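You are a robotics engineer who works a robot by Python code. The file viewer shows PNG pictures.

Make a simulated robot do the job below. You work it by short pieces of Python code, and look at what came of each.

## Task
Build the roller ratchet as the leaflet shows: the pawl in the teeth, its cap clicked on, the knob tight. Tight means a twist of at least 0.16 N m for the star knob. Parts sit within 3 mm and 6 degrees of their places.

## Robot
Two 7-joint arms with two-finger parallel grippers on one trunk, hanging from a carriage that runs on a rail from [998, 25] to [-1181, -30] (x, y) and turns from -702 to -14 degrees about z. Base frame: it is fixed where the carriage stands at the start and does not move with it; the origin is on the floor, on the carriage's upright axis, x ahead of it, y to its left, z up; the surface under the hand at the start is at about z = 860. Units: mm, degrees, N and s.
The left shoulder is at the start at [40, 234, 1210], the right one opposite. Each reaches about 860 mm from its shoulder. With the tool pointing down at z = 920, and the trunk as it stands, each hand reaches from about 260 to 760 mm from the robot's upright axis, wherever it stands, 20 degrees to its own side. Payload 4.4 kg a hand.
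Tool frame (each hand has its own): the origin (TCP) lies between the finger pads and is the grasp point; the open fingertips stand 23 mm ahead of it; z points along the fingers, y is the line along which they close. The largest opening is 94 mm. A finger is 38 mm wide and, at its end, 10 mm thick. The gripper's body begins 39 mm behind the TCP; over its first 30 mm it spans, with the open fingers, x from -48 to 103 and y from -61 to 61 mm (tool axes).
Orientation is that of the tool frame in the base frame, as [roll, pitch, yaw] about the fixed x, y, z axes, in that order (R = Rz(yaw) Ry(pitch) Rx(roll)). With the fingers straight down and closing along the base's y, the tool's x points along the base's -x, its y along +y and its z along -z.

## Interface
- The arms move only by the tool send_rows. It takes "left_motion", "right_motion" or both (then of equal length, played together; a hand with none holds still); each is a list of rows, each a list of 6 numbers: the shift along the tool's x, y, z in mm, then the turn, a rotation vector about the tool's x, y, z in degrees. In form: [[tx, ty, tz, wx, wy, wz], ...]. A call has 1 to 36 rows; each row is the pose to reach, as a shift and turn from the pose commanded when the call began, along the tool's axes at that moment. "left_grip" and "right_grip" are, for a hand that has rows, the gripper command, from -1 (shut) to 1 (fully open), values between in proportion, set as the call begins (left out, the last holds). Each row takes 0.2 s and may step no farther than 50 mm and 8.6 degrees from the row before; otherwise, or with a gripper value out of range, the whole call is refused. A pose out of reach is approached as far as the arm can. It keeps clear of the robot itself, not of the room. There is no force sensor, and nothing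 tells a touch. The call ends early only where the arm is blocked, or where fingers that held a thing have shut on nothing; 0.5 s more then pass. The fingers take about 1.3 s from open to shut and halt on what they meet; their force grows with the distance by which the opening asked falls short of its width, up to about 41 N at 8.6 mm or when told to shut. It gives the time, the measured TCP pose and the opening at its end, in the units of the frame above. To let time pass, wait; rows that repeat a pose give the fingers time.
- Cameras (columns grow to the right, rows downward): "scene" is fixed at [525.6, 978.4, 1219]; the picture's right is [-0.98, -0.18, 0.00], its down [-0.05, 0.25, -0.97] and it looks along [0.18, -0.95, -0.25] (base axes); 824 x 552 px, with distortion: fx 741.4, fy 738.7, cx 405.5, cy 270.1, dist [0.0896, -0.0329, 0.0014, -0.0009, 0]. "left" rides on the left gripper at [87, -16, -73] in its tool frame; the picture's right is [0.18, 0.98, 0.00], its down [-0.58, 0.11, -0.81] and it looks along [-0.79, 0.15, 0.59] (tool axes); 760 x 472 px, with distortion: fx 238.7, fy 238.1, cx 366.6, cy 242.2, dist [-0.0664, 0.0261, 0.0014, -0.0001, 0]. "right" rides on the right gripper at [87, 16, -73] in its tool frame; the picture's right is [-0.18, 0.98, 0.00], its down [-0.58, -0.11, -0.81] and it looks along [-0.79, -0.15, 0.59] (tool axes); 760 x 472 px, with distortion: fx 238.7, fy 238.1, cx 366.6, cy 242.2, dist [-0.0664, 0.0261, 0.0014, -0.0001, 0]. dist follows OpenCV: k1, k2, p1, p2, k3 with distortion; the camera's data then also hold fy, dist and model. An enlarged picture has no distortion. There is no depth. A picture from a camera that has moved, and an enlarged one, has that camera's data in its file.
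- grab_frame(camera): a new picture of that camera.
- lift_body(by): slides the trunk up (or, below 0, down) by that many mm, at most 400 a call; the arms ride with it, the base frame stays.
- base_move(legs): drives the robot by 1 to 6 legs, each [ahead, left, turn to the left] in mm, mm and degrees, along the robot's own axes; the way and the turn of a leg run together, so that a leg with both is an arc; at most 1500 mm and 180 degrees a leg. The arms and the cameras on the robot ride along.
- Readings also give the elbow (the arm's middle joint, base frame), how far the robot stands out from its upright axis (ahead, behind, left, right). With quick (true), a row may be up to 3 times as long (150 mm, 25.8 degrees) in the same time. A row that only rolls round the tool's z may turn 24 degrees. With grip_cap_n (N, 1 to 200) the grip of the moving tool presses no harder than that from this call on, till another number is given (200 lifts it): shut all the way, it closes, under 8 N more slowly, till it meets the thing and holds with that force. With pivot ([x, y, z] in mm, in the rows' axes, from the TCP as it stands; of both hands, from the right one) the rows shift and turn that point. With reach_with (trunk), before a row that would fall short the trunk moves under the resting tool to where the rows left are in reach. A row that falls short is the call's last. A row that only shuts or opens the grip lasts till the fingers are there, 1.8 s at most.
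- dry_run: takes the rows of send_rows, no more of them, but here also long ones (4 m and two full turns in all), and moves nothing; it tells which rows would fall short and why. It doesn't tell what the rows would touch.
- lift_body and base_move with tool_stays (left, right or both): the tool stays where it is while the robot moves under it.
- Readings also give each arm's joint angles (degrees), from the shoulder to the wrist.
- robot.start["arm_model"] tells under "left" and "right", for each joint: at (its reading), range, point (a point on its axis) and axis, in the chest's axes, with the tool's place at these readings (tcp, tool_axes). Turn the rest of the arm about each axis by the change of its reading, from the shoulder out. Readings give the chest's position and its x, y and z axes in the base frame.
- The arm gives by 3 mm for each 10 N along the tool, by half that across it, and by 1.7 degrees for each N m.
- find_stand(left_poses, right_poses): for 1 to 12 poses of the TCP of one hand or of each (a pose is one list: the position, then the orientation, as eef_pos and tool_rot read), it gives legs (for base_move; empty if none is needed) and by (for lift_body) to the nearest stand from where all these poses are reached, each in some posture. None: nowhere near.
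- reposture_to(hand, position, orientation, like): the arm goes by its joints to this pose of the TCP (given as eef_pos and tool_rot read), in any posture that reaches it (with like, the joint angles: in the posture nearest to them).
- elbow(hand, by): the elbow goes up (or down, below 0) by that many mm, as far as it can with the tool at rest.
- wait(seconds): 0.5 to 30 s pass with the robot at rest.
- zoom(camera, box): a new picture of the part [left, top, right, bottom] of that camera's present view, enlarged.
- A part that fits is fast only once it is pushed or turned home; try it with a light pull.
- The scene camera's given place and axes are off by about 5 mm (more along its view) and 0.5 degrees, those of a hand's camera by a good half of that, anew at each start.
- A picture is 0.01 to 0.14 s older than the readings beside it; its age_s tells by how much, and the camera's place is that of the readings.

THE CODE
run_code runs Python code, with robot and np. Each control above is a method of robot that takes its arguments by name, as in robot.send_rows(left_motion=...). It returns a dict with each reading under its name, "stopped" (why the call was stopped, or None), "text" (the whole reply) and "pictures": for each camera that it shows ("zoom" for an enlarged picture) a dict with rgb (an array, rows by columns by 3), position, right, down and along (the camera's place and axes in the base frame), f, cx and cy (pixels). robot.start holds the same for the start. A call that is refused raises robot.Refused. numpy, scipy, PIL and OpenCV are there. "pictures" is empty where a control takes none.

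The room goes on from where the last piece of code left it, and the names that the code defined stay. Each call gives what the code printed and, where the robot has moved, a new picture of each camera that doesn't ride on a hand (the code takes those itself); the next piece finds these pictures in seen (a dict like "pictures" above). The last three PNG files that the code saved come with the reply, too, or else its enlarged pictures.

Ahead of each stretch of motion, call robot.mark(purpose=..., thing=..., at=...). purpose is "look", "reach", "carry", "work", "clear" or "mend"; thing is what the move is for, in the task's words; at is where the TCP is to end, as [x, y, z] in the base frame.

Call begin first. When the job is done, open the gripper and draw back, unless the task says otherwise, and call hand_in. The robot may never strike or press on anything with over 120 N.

Request:
begin()

```text
The code runs in /workdir/runs/start0.
clock: 0.0
left_eef_pos: [542.2, 305.1, 1190.4]
left_tool_rot: [180.0, -0.1, 180.0]
left_gripper_width: 94.1
left_joint angles: [99.4, 50.2, -80.5, 93.5, -82.7, 106.2, -135.1]
left_elbow: [296.9, 503.0, 1259.3]
right_eef_pos: [535.5, -161.6, 1185.3]
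right_tool_rot: [180.0, 0.1, 180.0]
right_gripper_width: 94.0
right_joint angles: [95.5, 34.7, -75.6, 95.5, -83.6, 106.9, -117.6]
right_elbow: [364.5, -424.9, 1250.0]
trunk travel left (down, up): [-587.0, 183.0]
robot x, y, heading: [-1.6, -3.5, -0.2]
stands out: [596.0, 94.0, 577.0, 499.0]
chest position: [-0.8, -0.3, 1209.9]
chest axes: [[1.0, 0.0, 0.0], [0.0, 1.0, 0.0], [0.0, 0.0, 1.0]]
at 0 s; pictures: scene
```

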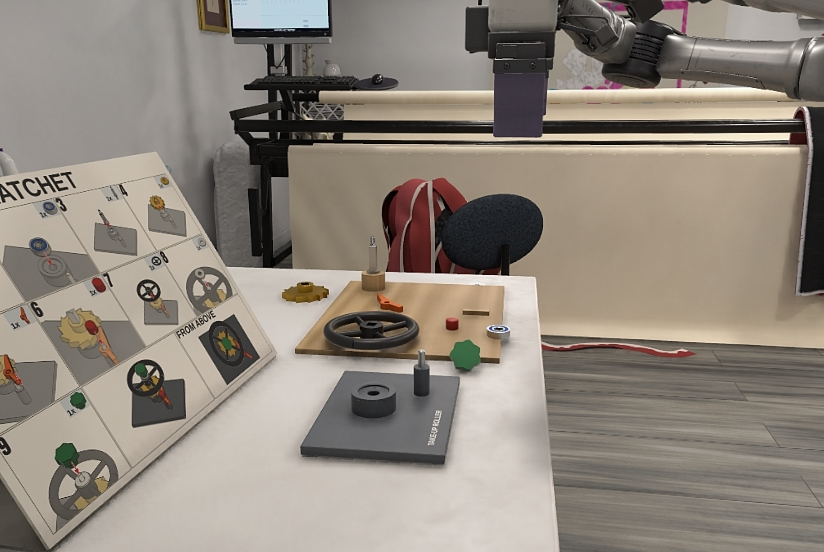

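```python
from PIL import Image
import cv2, os
def save(p,name):
    Image.fromarray(np.asarray(p['rgb']).astype(np.uint8)).save(name)
print(robot.start.keys())
for k,v in robot.start.items():
    if k not in('pictures','text'): print(k,v)
L=robot.grab_frame(camera='left'); R=robot.grab_frame(camera='right')
save(L['pictures']['left'],'l0.png'); save(R['pictures']['right'],'r0.png')
print({k:v for k,v in L['pictures']['left'].items() if k!='rgb'})
z=robot.zoom(camera='scene',box=[0,140,290,552]); save(z['pictures']['zoom'],'z0.png')
print({k:v for k,v in z['pictures']['zoom'].items() if k!='rgb'})
```

```text
dict_keys(['stopped', 'text', 'clock', 'left_eef_pos', 'left_tool_rot', 'left_gripper_width', 'left_joint angles', 'left_elbow', 'right_eef_pos', 'right_tool_rot', 'right_gripper_width', 'right_joint angles', 'right_elbow', 'trunk travel left (down, up)', 'robot x, y, heading', 'stands out', 'chest position', 'chest axes', 'pictures', 'arm_model'])
stopped None
clock 0.0
left_eef_pos [542.2, 305.1, 1190.4]
left_tool_rot [180.0, -0.1, 180.0]
left_gripper_width 94.1
left_joint angles [99.4, 50.2, -80.5, 93.5, -82.7, 106.2, -135.1]
left_elbow [296.9, 503.0, 1259.3]
right_eef_pos [535.5, -161.6, 1185.3]
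right_tool_rot [180.0, 0.1, 180.0]
right_gripper_width 94.0
right_joint angles [95.5, 34.7, -75.6, 95.5, -83.6, 106.9, -117.6]
right_elbow [364.5, -424.9, 1250.0]
trunk travel left (down, up) [-587.0, 183.0]
robot x, y, heading [-1.6, -3.5, -0.2]
stands out [596.0, 94.0, 577.0, 499.0]
chest position [-0.8, -0.3, 1209.9]
chest axes [[1.0, 0.0, 0.0], [0.0, 1.0, 0.0], [0.0, 0.0, 1.0]]
arm_model {'left': {'at': [99.44, 50.17, -80.49, 93.51, -82.71, 106.24, -135.09], 'range': [[-66.0, 170.0], [-23.0, 147.0], [-147.0, 147.0], [2.0, 144.0], [-164.0, 164.0], [-115.0, 115.0], [-172.0, 172.0]], 'point': [[40.0, 161.4, 0.0], [40.0, 234.3, 0.0], [111.0, 320.6, 11.8], [299.1, 502.2, 48.3], [391.1, 454.4, 81.4], [541.6, 304.4, 143.4], [541.6, 304.4, 88.4]], 'axis': [[0.0, -1.0, 0.0], [-0.164, 0.0, 0.9865], [-0.6318, -0.768, -0.1051], [0.2869, -0.1058, -0.9521], [-0.68, 0.6776, -0.2802], [0.7057, 0.7085, 0.0007], [-0.0008, -0.0001, 1.0]], 'slides': [False, False, False, False, False, False, False], 'tcp': [541.7, 304.4, -18.6], 'tool_axes': [[-1.0, -0.0004, -0.0008], [-0.0004, 1.0, 0.0001], [0.0008, 0.0001, -1.0]]}, 'right': {'at': [95.48, 34.7, -75.65, 95.45, -83.59, 106.89, -117.65], 'range': [[-66.0, 170.0], [-23.0, 147.0], [-147.0, 147.0], [2.0, 144.0], [-164.0, 164.0], [-115.0, 115.0], [-172.0, 172.0]], 'point': [[40.0, -161.4, 0.0], [40.0, -234.4, 0.0], [131.9, -298.3, 8.8], [362.9, -422.6, 38.8], [436.3, -349.8, 72.4], [534.9, -162.3, 136.7], [534.9, -162.3, 81.7]], 'axis': [[0.0, -1.0, 0.0], [0.0955, 0.0, -0.9954], [0.8184, -0.5693, 0.0785], [-0.233, -0.2038, 0.9509], [0.4452, 0.847, 0.2906], [-0.8852, 0.4652, 0.0001], [-0.0001, 0.0002, -1.0]], 'slides': [False, False, False, False, False, False, False], 'tcp': [534.8, -162.3, -25.3], 'tool_axes': [[-1.0, 0.0013, 0.0001], [0.0013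, 1.0, 0.0002], [-0.0001, 0.0002, -1.0]]}}
{'position': array([ 454.1,  290.1, 1265. ]), 'right': array([-1.842e-01,  9.828e-01,  7.000e-04]), 'down': array([0.5816, 0.1084, 0.8062]), 'along': array([ 0.7923,  0.149 , -0.5916]), 'f': 238.7, 'cx': 366.6, 'cy': 242.2, 'fy': 238.1, 'dist': array([-0.0664,  0.0261,  0.0014, -0.0001,  0.    ]), 'model': 'radial', 'age_s': 0.033}
{'position': array([ 525.6,  978.4, 1219. ]), 'right': array([-0.9828, -0.1846,  0.    ]), 'down': array([-0.0464,  0.2471, -0.9679]), 'along': array([ 0.1787, -0.9512, -0.2514]), 'f': 996.9, 'cx': 565.9, 'cy': 174.8, 'age_s': 0.028}
at 0 s; pictures: l0.png, r0.png, z0.png
```

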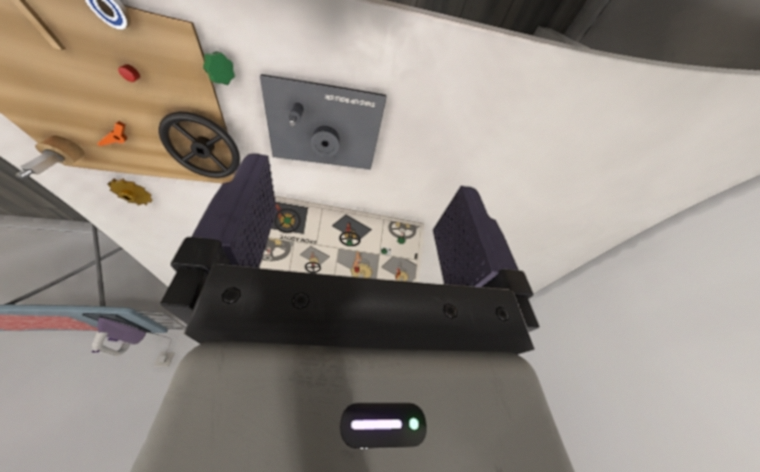

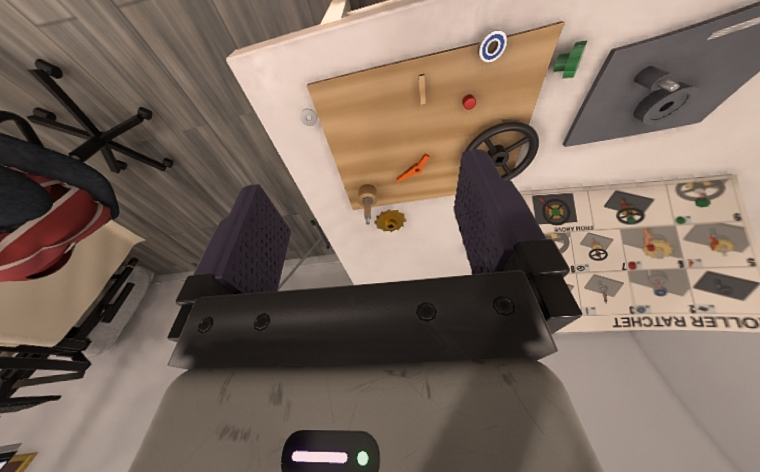

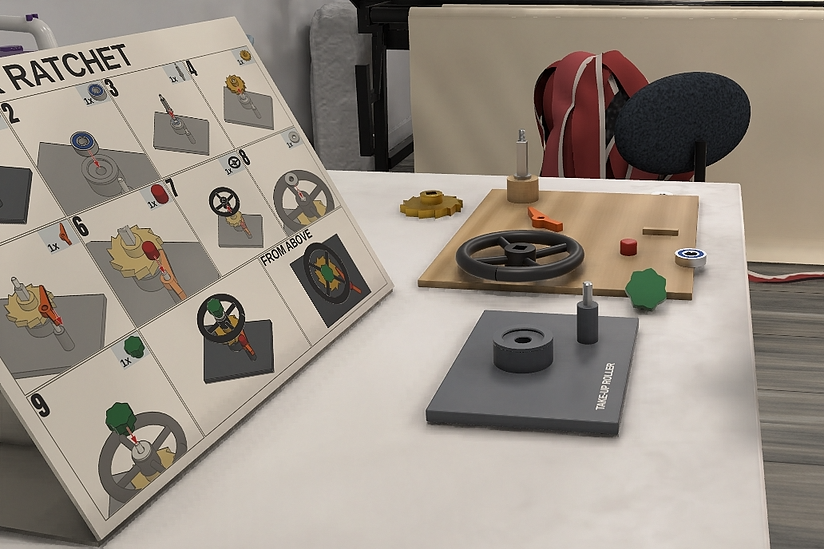

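```python
def Z(cam,box,name=None):
    z=robot.zoom(camera=cam,box=box)['pictures']['zoom']
    if name: save(z,name)
    return z
Z('scene',[0,165,200,300],'z1.png');Z('scene',[0,265,180,430],'z2.png');Z('scene',[110,230,280,440],'z3.png')
```

```text
at 0 s; pictures: z1.png, z2.png, z3.png
```

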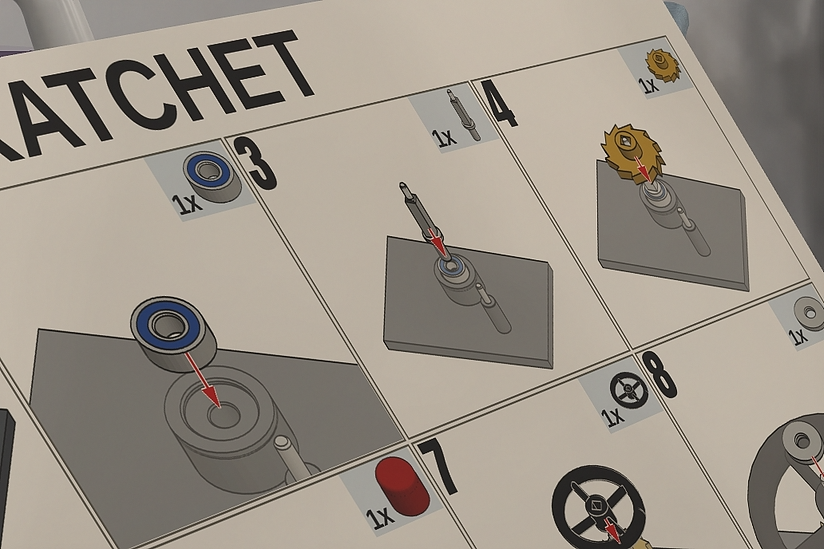

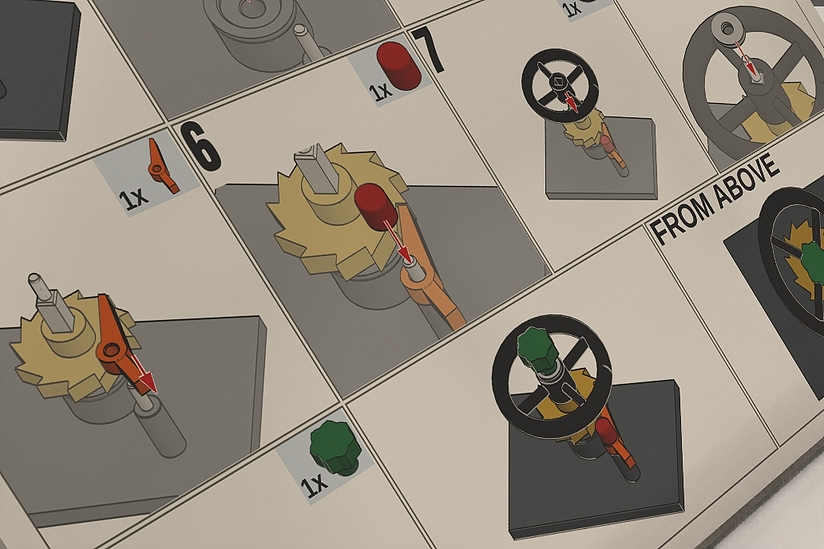

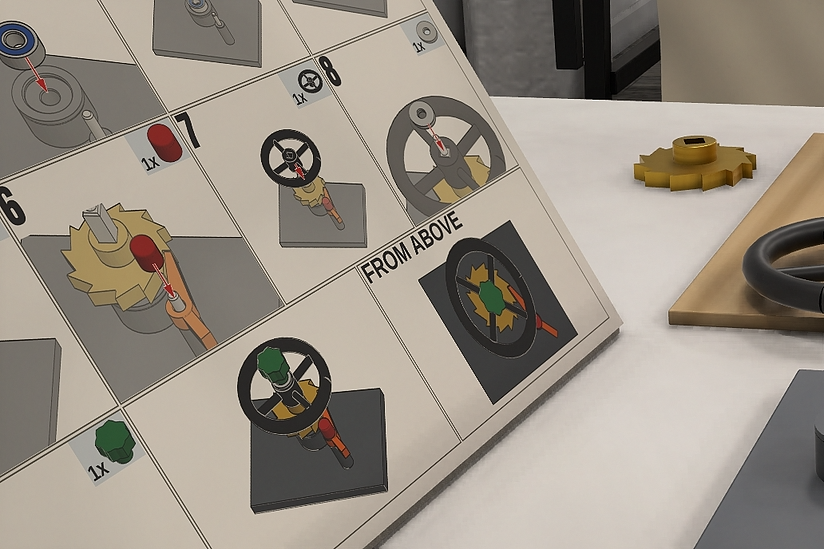

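```python
Z('scene',[185,305,275,395],'z1.png');Z('scene',[0,380,200,552],'z2.png');Z('scene',[270,220,530,470],'z3.png')
```

```text
at 0 s; pictures: z1.png, z2.png, z3.png
```

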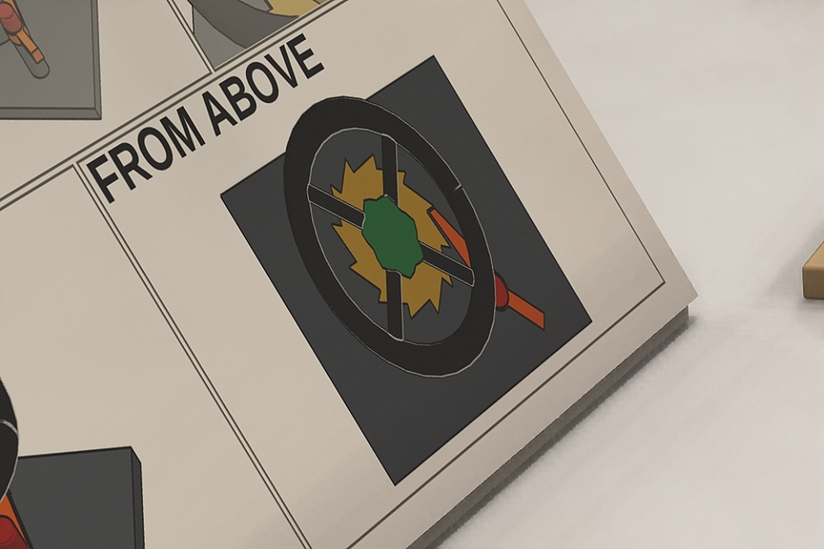

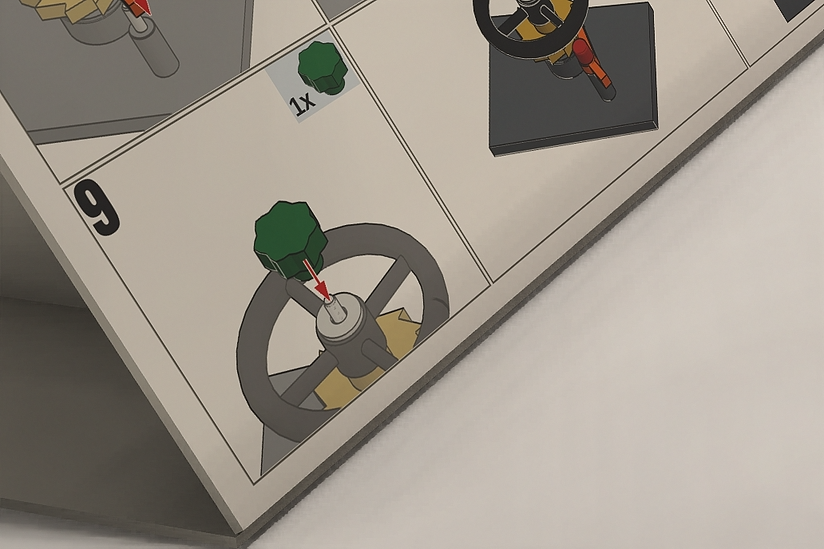

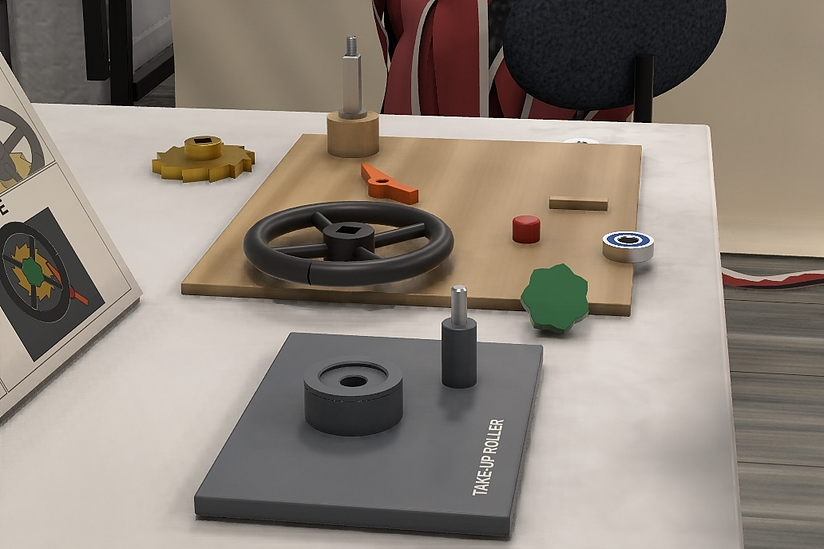

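```python
Z('scene',[275,230,415,320],'z1.png');Z('scene',[400,290,530,400],'z2.png');Z('scene',[310,290,430,360],'z3.png')
```

```text
at 0 s; pictures: z1.png, z2.png, z3.png
```

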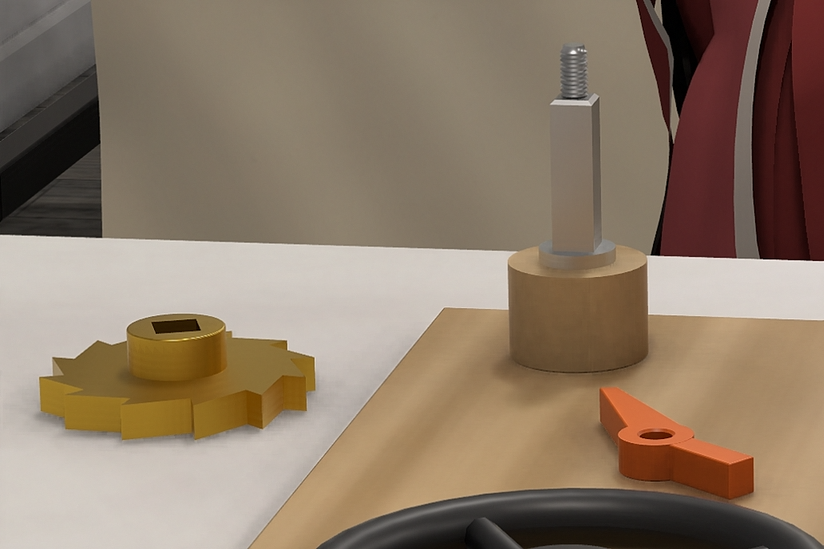

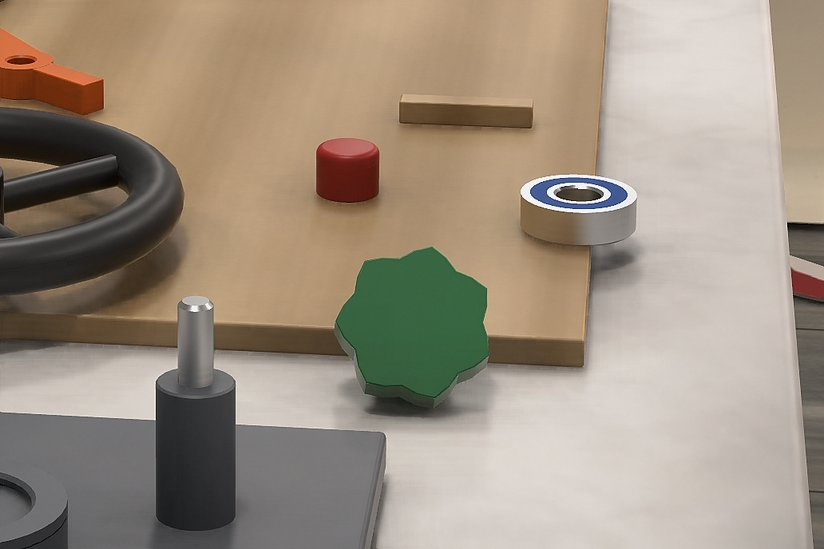

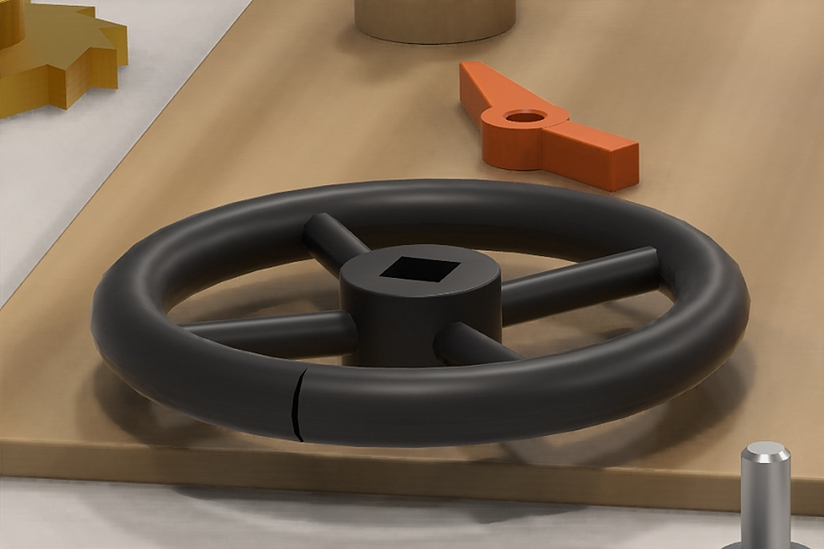

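```python
Z('right',[290,60,450,240],'z1.png');Z('right',[440,20,600,130],'z2.png');Z('right',[530,170,760,340],'z3.png')
```

```text
at 0 s; pictures: z1.png, z2.png, z3.png
```

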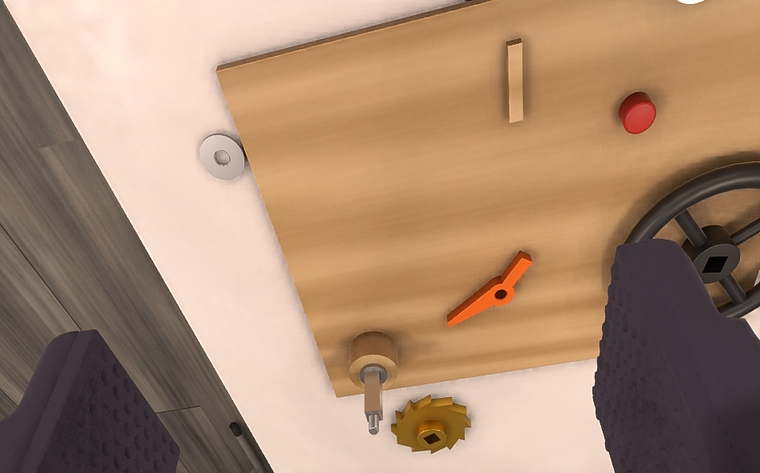

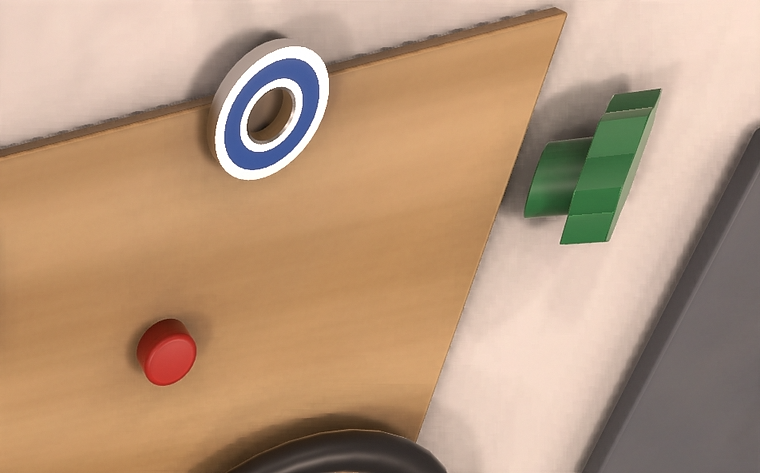

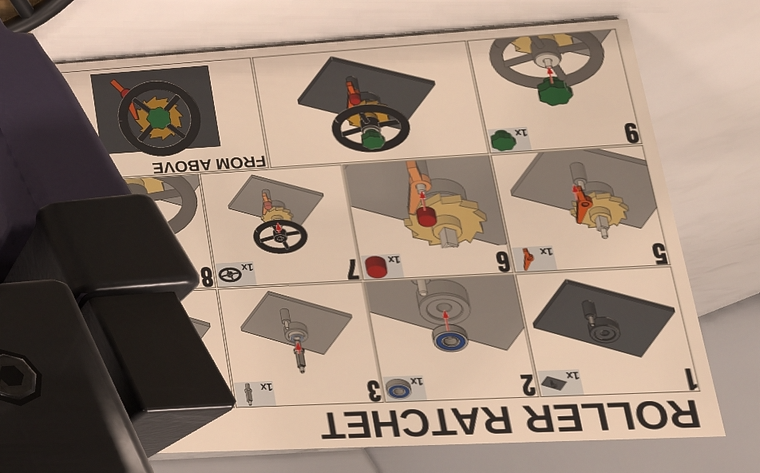

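```python
from scipy.spatial.transform import Rotation as Rot
def ray(p,u,v):
    fx=p['f']; fy=p.get('fy',fx)
    if 'dist' in p and p['dist'] is not None:
        K=np.array([[fx,0,p['cx']],[0,fy,p['cy']],[0,0,1.]])
        x,y=cv2.undistortPointsIter(np.array([[[u,v]]],float),K,np.array(p['dist'],float),None,None,(3,100,1e-9))[0,0]
    else:
        x=(u-p['cx'])/fx; y=(v-p['cy'])/fy
    d=np.array(p['right'])*x+np.array(p['down'])*y+np.array(p['along'])
    return np.array(p['position'],float),d/np.linalg.norm(d)
def onz(p,u,v,z):
    o,d=ray(p,u,v); return o+d*(z-o[2])/d[2]
def proj(p,X):
    X=np.atleast_2d(np.array(X,float))-np.array(p['position'])
    M=np.array([p['right'],p['down'],p['along']]).T
    c=np.linalg.solve(M,X.T).T
    x=c[:,0]/c[:,2]; y=c[:,1]/c[:,2]
    if 'dist' in p and p['dist'] is not None:
        k1,k2,p1,p2,k3=p['dist']; r2=x*x+y*y; g=1+k1*r2+k2*r2*r2+k3*r2**3
        x,y=x*g+2*p1*x*y+p2*(r2+2*x*x), y*g+p1*(r2+2*y*y)+2*p2*x*y
    return np.c_[x*p['f']+p['cx'],y*p.get('fy',p['f'])+p['cy']]
def tri(obs):
    A=np.zeros((3,3));b=np.zeros(3);rs=[]
    for p,u,v in obs:
        o,d=ray(p,u,v);P=np.eye(3)-np.outer(d,d);A+=P;b+=P@o;rs.append((o,P))
    X=np.linalg.solve(A,b)
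    return X,[round(float(np.linalg.norm(P@(X-o))),2) for o,P in rs]
np.set_printoptions(precision=2,suppress=True)
P={}
P['s_w']=Z('scene',[450,265,510,305],'z1.png');P['r_w']=Z('right',[280,97,345,137],'z2.png');P['l_k']=Z('left',[185,45,255,90],'z3.png')
for k in P: print(k,P[k]['f'],P[k]['cx'],P[k]['cy'],P[k]['rgb'].shape)
```

```text
s_w 10146.9 -606.4 70.2 (549, 824, 3)
r_w 2612.4 988.0 1643.7 (473, 760, 3)
l_k 2304.4 1854.5 2000.7 (473, 760, 3)
at 0 s; pictures: z1.png, z2.png, z3.png
```

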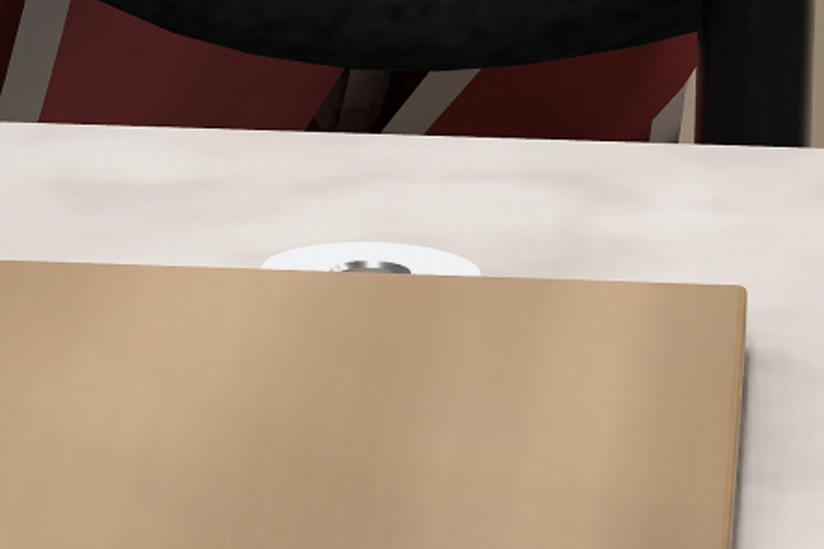

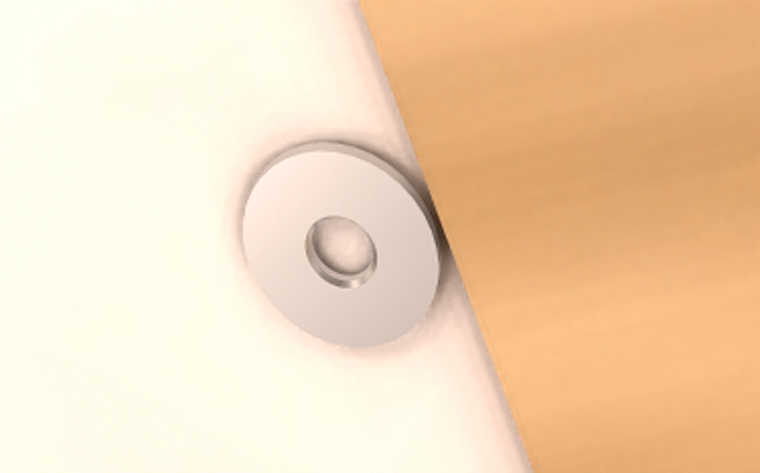

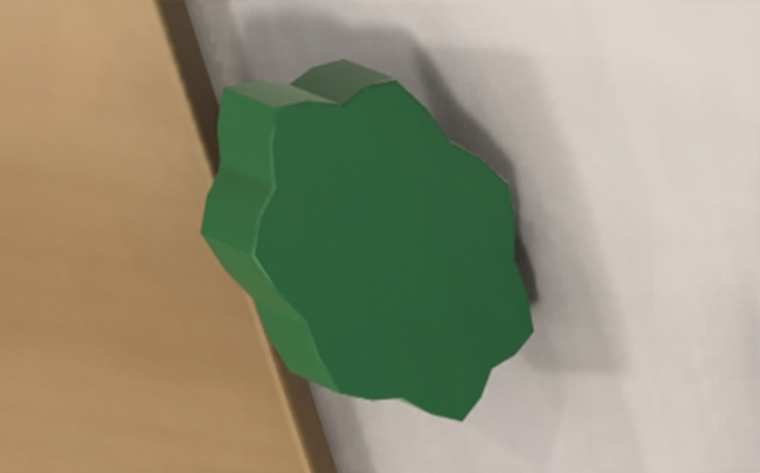

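```python
P['s_b']=Z('scene',[290,340,470,470],'z1.png');P['l_b']=Z('left',[245,65,400,175],'z2.png');P['r_b']=Z('right',[560,0,760,160],'z3.png')
```

```text
at 0 s; pictures: z1.png, z2.png, z3.png
```

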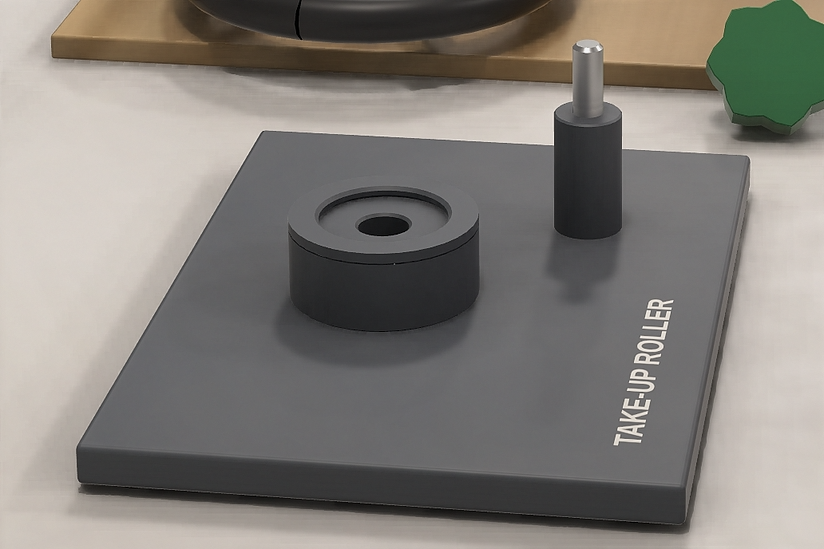

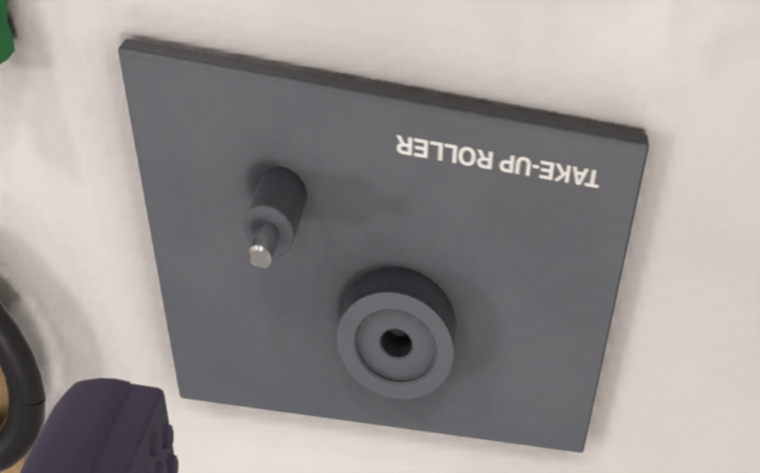

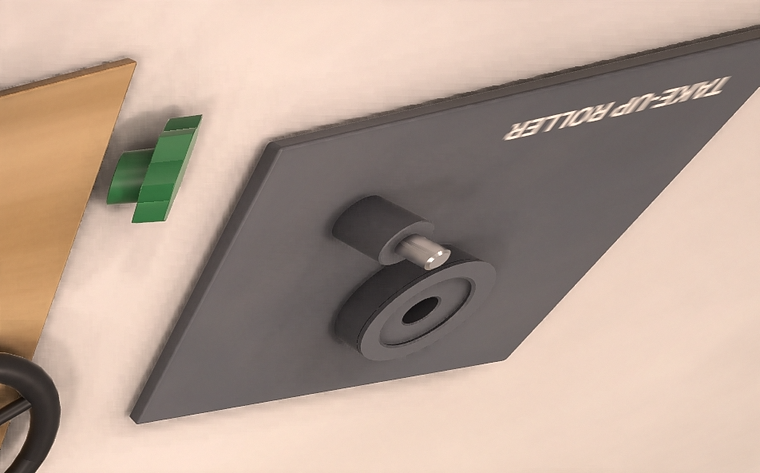

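```python
P['s_h']=Z('scene',[335,343,445,423],'z1.png');P['l_h']=Z('left',[275,97,355,162],'z2.png');P['r_h']=Z('right',[620,60,710,130],'z3.png')
```

```text
at 0 s; pictures: z1.png, z2.png, z3.png
```

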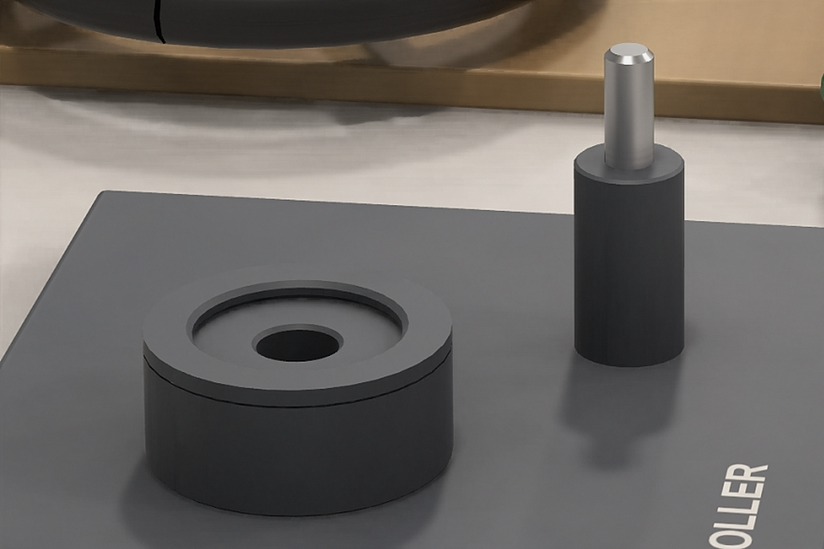

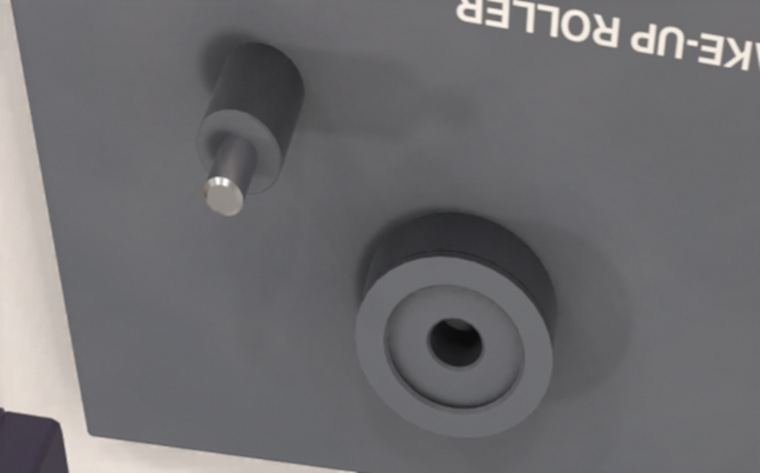

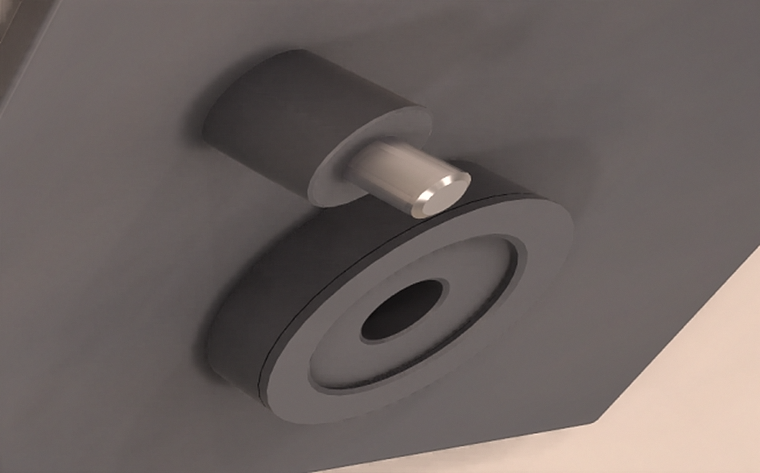

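```python
print('post',tri([(P['s_h'],629,49.5),(P['l_h'],224,199.5),(P['r_h'],445.5,198)]))
print('hole',tri([(P['s_h'],298,342.5),(P['l_h'],455.5,343.5),(P['r_h'],404.5,311.5)]))
print('c1',tri([(P['s_b'],748,157),(P['l_b'],120,49),(P['r_b'],277,148)]))
print('c2',tri([(P['s_b'],263,131),(P['l_b'],181,398),(P['r_b'],139,423)]))
print('c3',tri([(P['s_b'],77,446),(P['l_b'],583,452),(P['r_b'],508,359)]))
print('c4',tri([(P['s_b'],684,486),(P['l_b'],648,144)]))
P['s_be']=Z('scene',[435,300,525,360],'z1.png');P['l_be']=Z('left',[60,0,200,90],'z2.png');P['r_be']=Z('right',[440,20,580,115],'z3.png')
```

```text
post (array([644.95, 216.89, 925.06]), [5.91, 2.13, 4.21])
hole (array([689.55, 263.71, 891.38]), [5.27, 2.24, 3.84])
c1 (array([607.83, 161.16, 872.43]), [6.95, 1.59, 5.37])
c2 (array([747.43, 165.85, 872.25]), [5.73, 2.59, 4.2])
c3 (array([741.18, 354.99, 872.99]), [4.36, 2.38, 3.72])
c4 (array([604.08, 349.17, 873.77]), [2.8, 2.8])
at 0 s; pictures: z1.png, z2.png, z3.png
```

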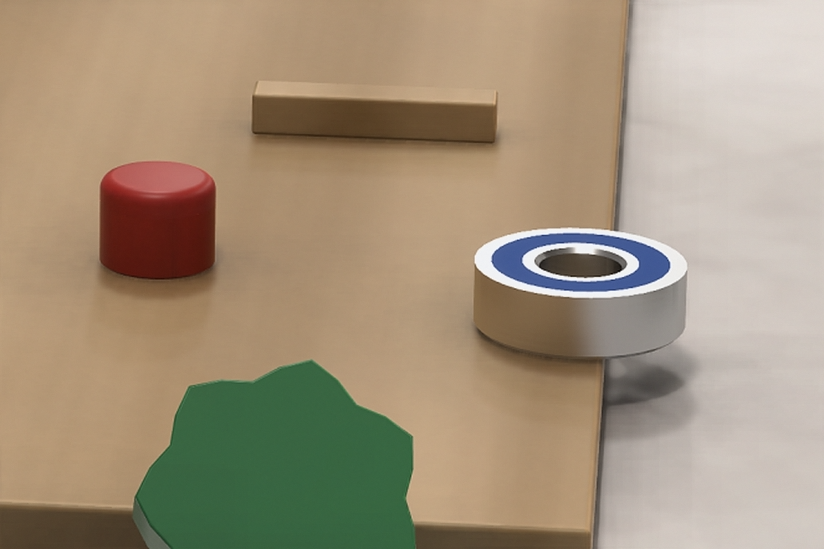

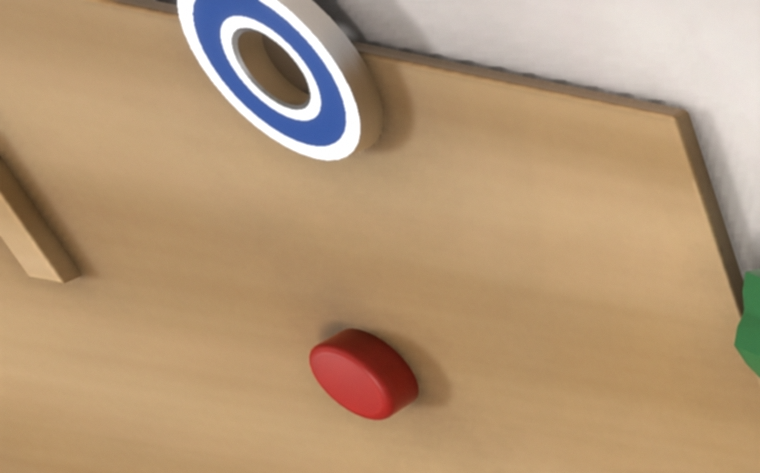

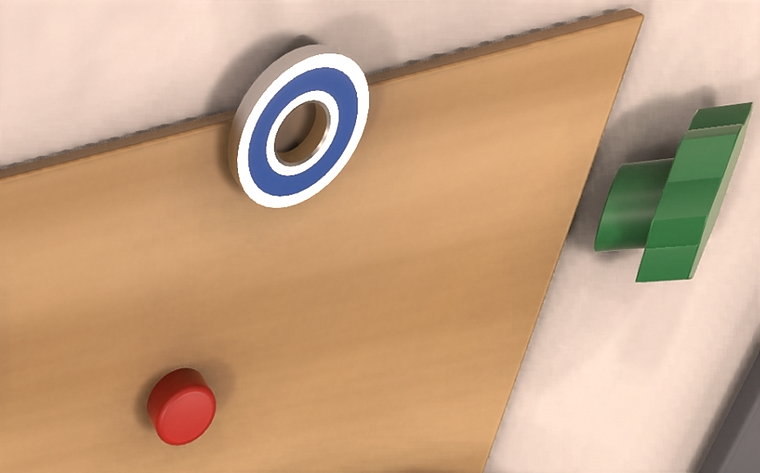

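```python
P['s_sh']=Z('scene',[275,230,415,320],'z1.png');P['l_sh']=Z('left',[5,110,165,215],'z2.png');P['r_sh']=Z('right',[335,148,445,238],'z3.png')
```

```text
at 0 s; pictures: z1.png, z2.png, z3.png
```

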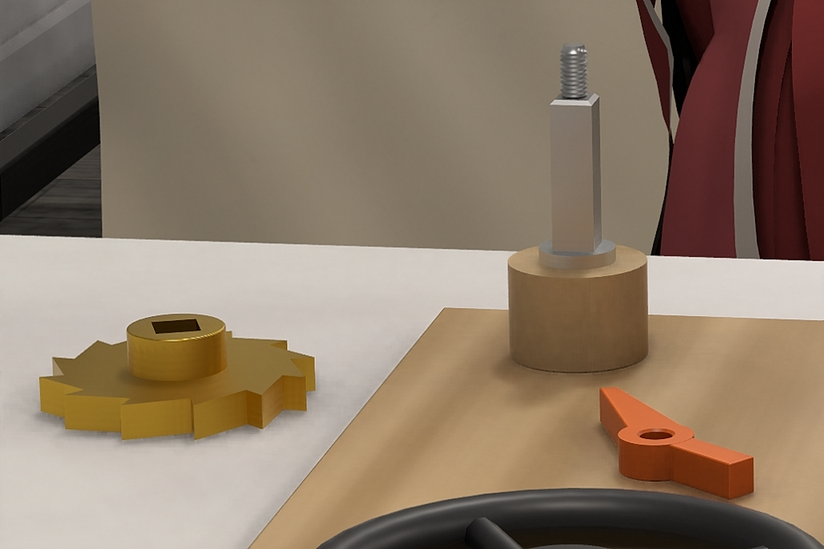

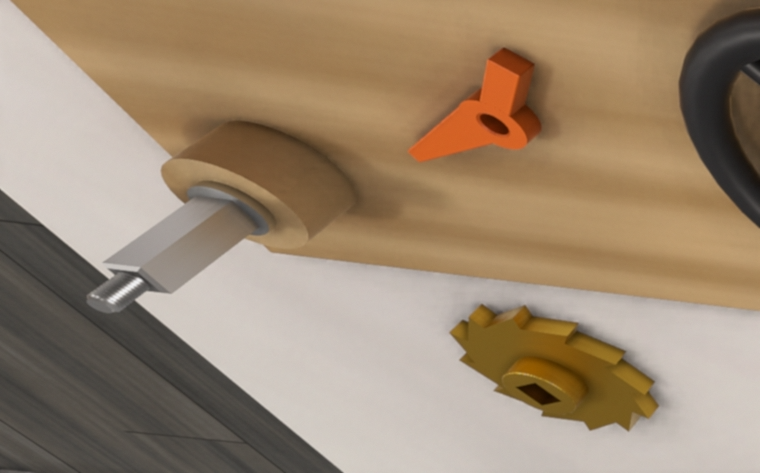

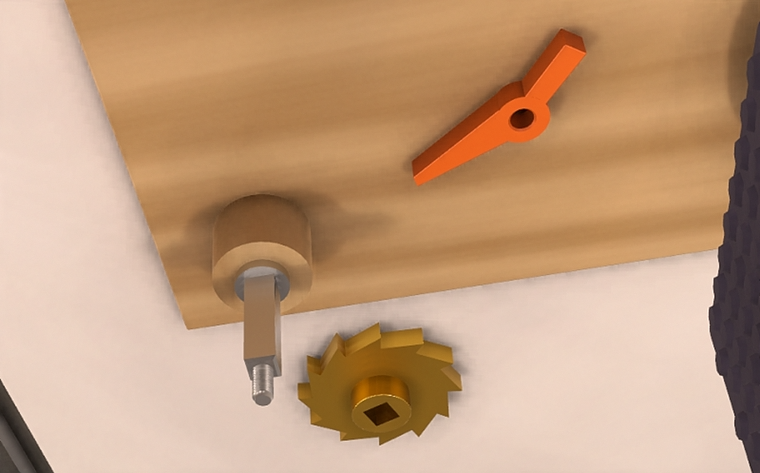

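```python
Z('scene',[85,180,195,262],'z1.png');Z('right',[660,215,755,265],'z2.png');P['r_above']=Z('right',[528,188,585,232],'z3.png')
```

```text
at 0 s; pictures: z1.png, z2.png, z3.png
```

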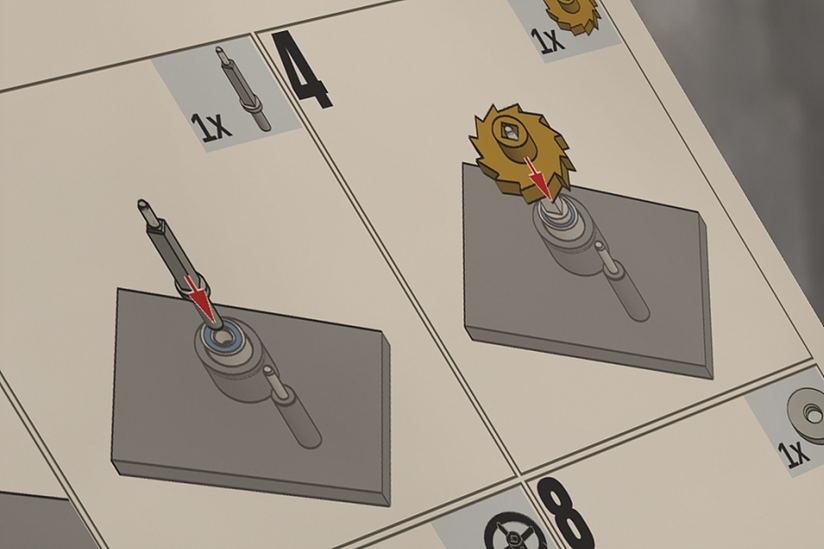

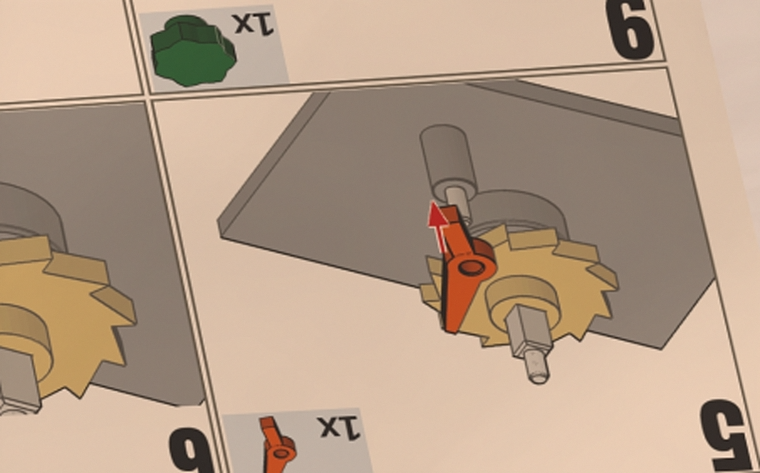

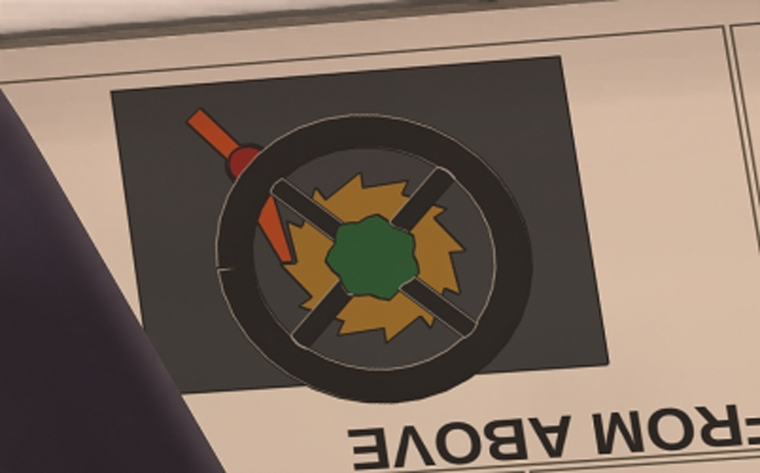

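```python
from scipy.optimize import least_squares
for k in P: P[k]['cam']={'s':'scene','l':'left','r':'right'}[k[0]]; P[k]['pid']=0
PID=[0]
def Z(cam,box,name=None,key=None):
    z=robot.zoom(camera=cam,box=[int(round(b)) for b in box])['pictures']['zoom']; z['cam']=cam; z['pid']=PID[0]
    if name: save(z,name)
    if key: P[key]=z
    return z
def G(cam,name=None,key=None):
    z=robot.grab_frame(camera=cam)['pictures'][cam]; z['cam']=cam; z['pid']=PID[0]
    if name: save(z,name)
    if key: P[key]=z
    return z
CAL={'scene':np.zeros(6),'left':np.zeros(6),'right':np.zeros(6)}
def C(p,cal=None):
    if isinstance(p,str): p=P[p]
    d=(cal or CAL)[p['cam']]
    M=np.array([p['right'],p['down'],p['along']]).T
    M2=M@Rot.from_rotvec(np.radians(d[3:])).as_matrix()
    q=dict(p); q['position']=np.array(p['position'])+M@d[:3]; q['right'],q['down'],q['along']=M2.T
    return q
OBS={
'post':[('s_h',629,49.5),('l_h',224,199.5),('r_h',445.5,198)],
'hole':[('s_h',298,342.5),('l_h',455.5,343.5),('r_h',404.5,311.5)],
'c1':[('s_b',748,157),('l_b',120,49),('r_b',277,148)],
'c2':[('s_b',263,131),('l_b',181,398),('r_b',139,423)],
'c3':[('s_b',77,446),('l_b',583,452),('r_b',508,359)],
'c4':[('s_b',684,486),('l_b',648,144)],
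'bear':[('s_be',580.5,262),('l_be',270.5,68),('r_be',302,132.5)],
'cap':[('s_be',157,177),('l_be',348,381),('r_be',187,416)],
'b1':[('s_be',591,531),('l_be',675,117),('r_be',643,15)],
'b2':[('s_sh',444,308),('l_sh',272,252),('r_sh',188,329)],
'shaft':[('s_sh',573,46),('l_sh',103,303),('r_sh',262.5,398)],
'pawl':[('s_sh',656,434),('l_sh',493,124),('r_sh',522,119)],
'rat':[('s_sh',176.5,326),('l_sh',538,393),('r_sh',381,414)],
'wash':[('s_w',370,271),('r_w',341,251)],
}
def ba(OBS,extra=None):
    names=list(OBS); cams=['scene','left','right']
    X0=np.array([tri([(C(k),u,v) for k,u,v in OBS[n]])[0] for n in names])
    def f(x):
        cal={c:x[6*i:6*i+6] for i,c in enumerate(cams)}; X=x[18:].reshape(-1,3); r=[]
        cache={}
        for n,Xi in zip(names,X):
            for k,u,v in OBS[n]:
                if k not in cache: cache[k]=C(k,cal)
                p=cache[k]; o,d=ray(p,u,v); e=np.cross(d,Xi-o); r+=list(e/0.4)
        for c in cams:
            s=(5,5,8,.5,.5,.5) if c=='scene' else (2,2,3,.3,.3,.3)
            r+=list(cal[c]/np.array(s))
        if extra: r+=list(extra(cal,dict(zip(names,X))))
        return np.array(r)
    s=least_squares(f,np.r_[np.concatenate([CAL[c] for c in cams]),X0.ravel()])
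    for i,c in enumerate(cams): CAL[c]=s.x[6*i:6*i+6]
    return dict(zip(names,s.x[18:].reshape(-1,3))),s
def ex(cal,X):
    zs=np.array([X[k][2] for k in('c1','c2','c3','c4')])
    return list((zs-zs.mean())/0.4)+[(X['b1'][2]-X['b2'][2])/0.4]
X,s=ba(OBS,ex)
print(CAL,s.cost)
for n in X: print(n,X[n],tri([(C(k),u,v) for k,u,v in OBS[n]])[1])
```

```text
{'scene': array([-0.11,  1.49, -2.57, -0.05,  0.76,  0.4 ]), 'left': array([-0.51,  0.02, -3.35,  0.21,  0.07, -0.14]), 'right': array([ 0.71,  0.02,  2.73,  0.1 , -0.12, -0.1 ])} 11.00688764834964
post [640.88 214.07 923.8 ] [0.29, 0.07, 0.28]
hole [685.68 260.92 890.05] [0.13, 0.16, 0.28]
c1 [603.49 158.71 871.21] [0.41, 0.55, 0.49]
c2 [742.53 162.87 871.75] [0.22, 0.44, 0.27]
c3 [737.78 352.27 871.48] [0.21, 0.21, 0.16]
c4 [598.47 348.33 871.58] [0.07, 0.07]
bear [565.36  -3.33 878.99] [0.2, 0.23, 0.16]
cap [632.12 -22.88 882.43] [0.31, 0.37, 0.11]
b1 [559.58  81.61 868.33] [0.15, 0.1, 0.09]
b2 [ 838.61 -252.89  868.32] [0.09, 0.23, 0.14]
shaft [ 787.98 -209.15  959.34] [0.25, 0.37, 0.15]
pawl [ 743.8  -103.89  878.45] [0.08, 0.09, 0.07]
rat [ 896.67 -172.39  882.43] [0.14, 0.02, 0.16]
wash [ 616.36 -276.12  864.08] [0.03, 0.03]
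at 0 s; pictures: none, as the robot has not moved
```

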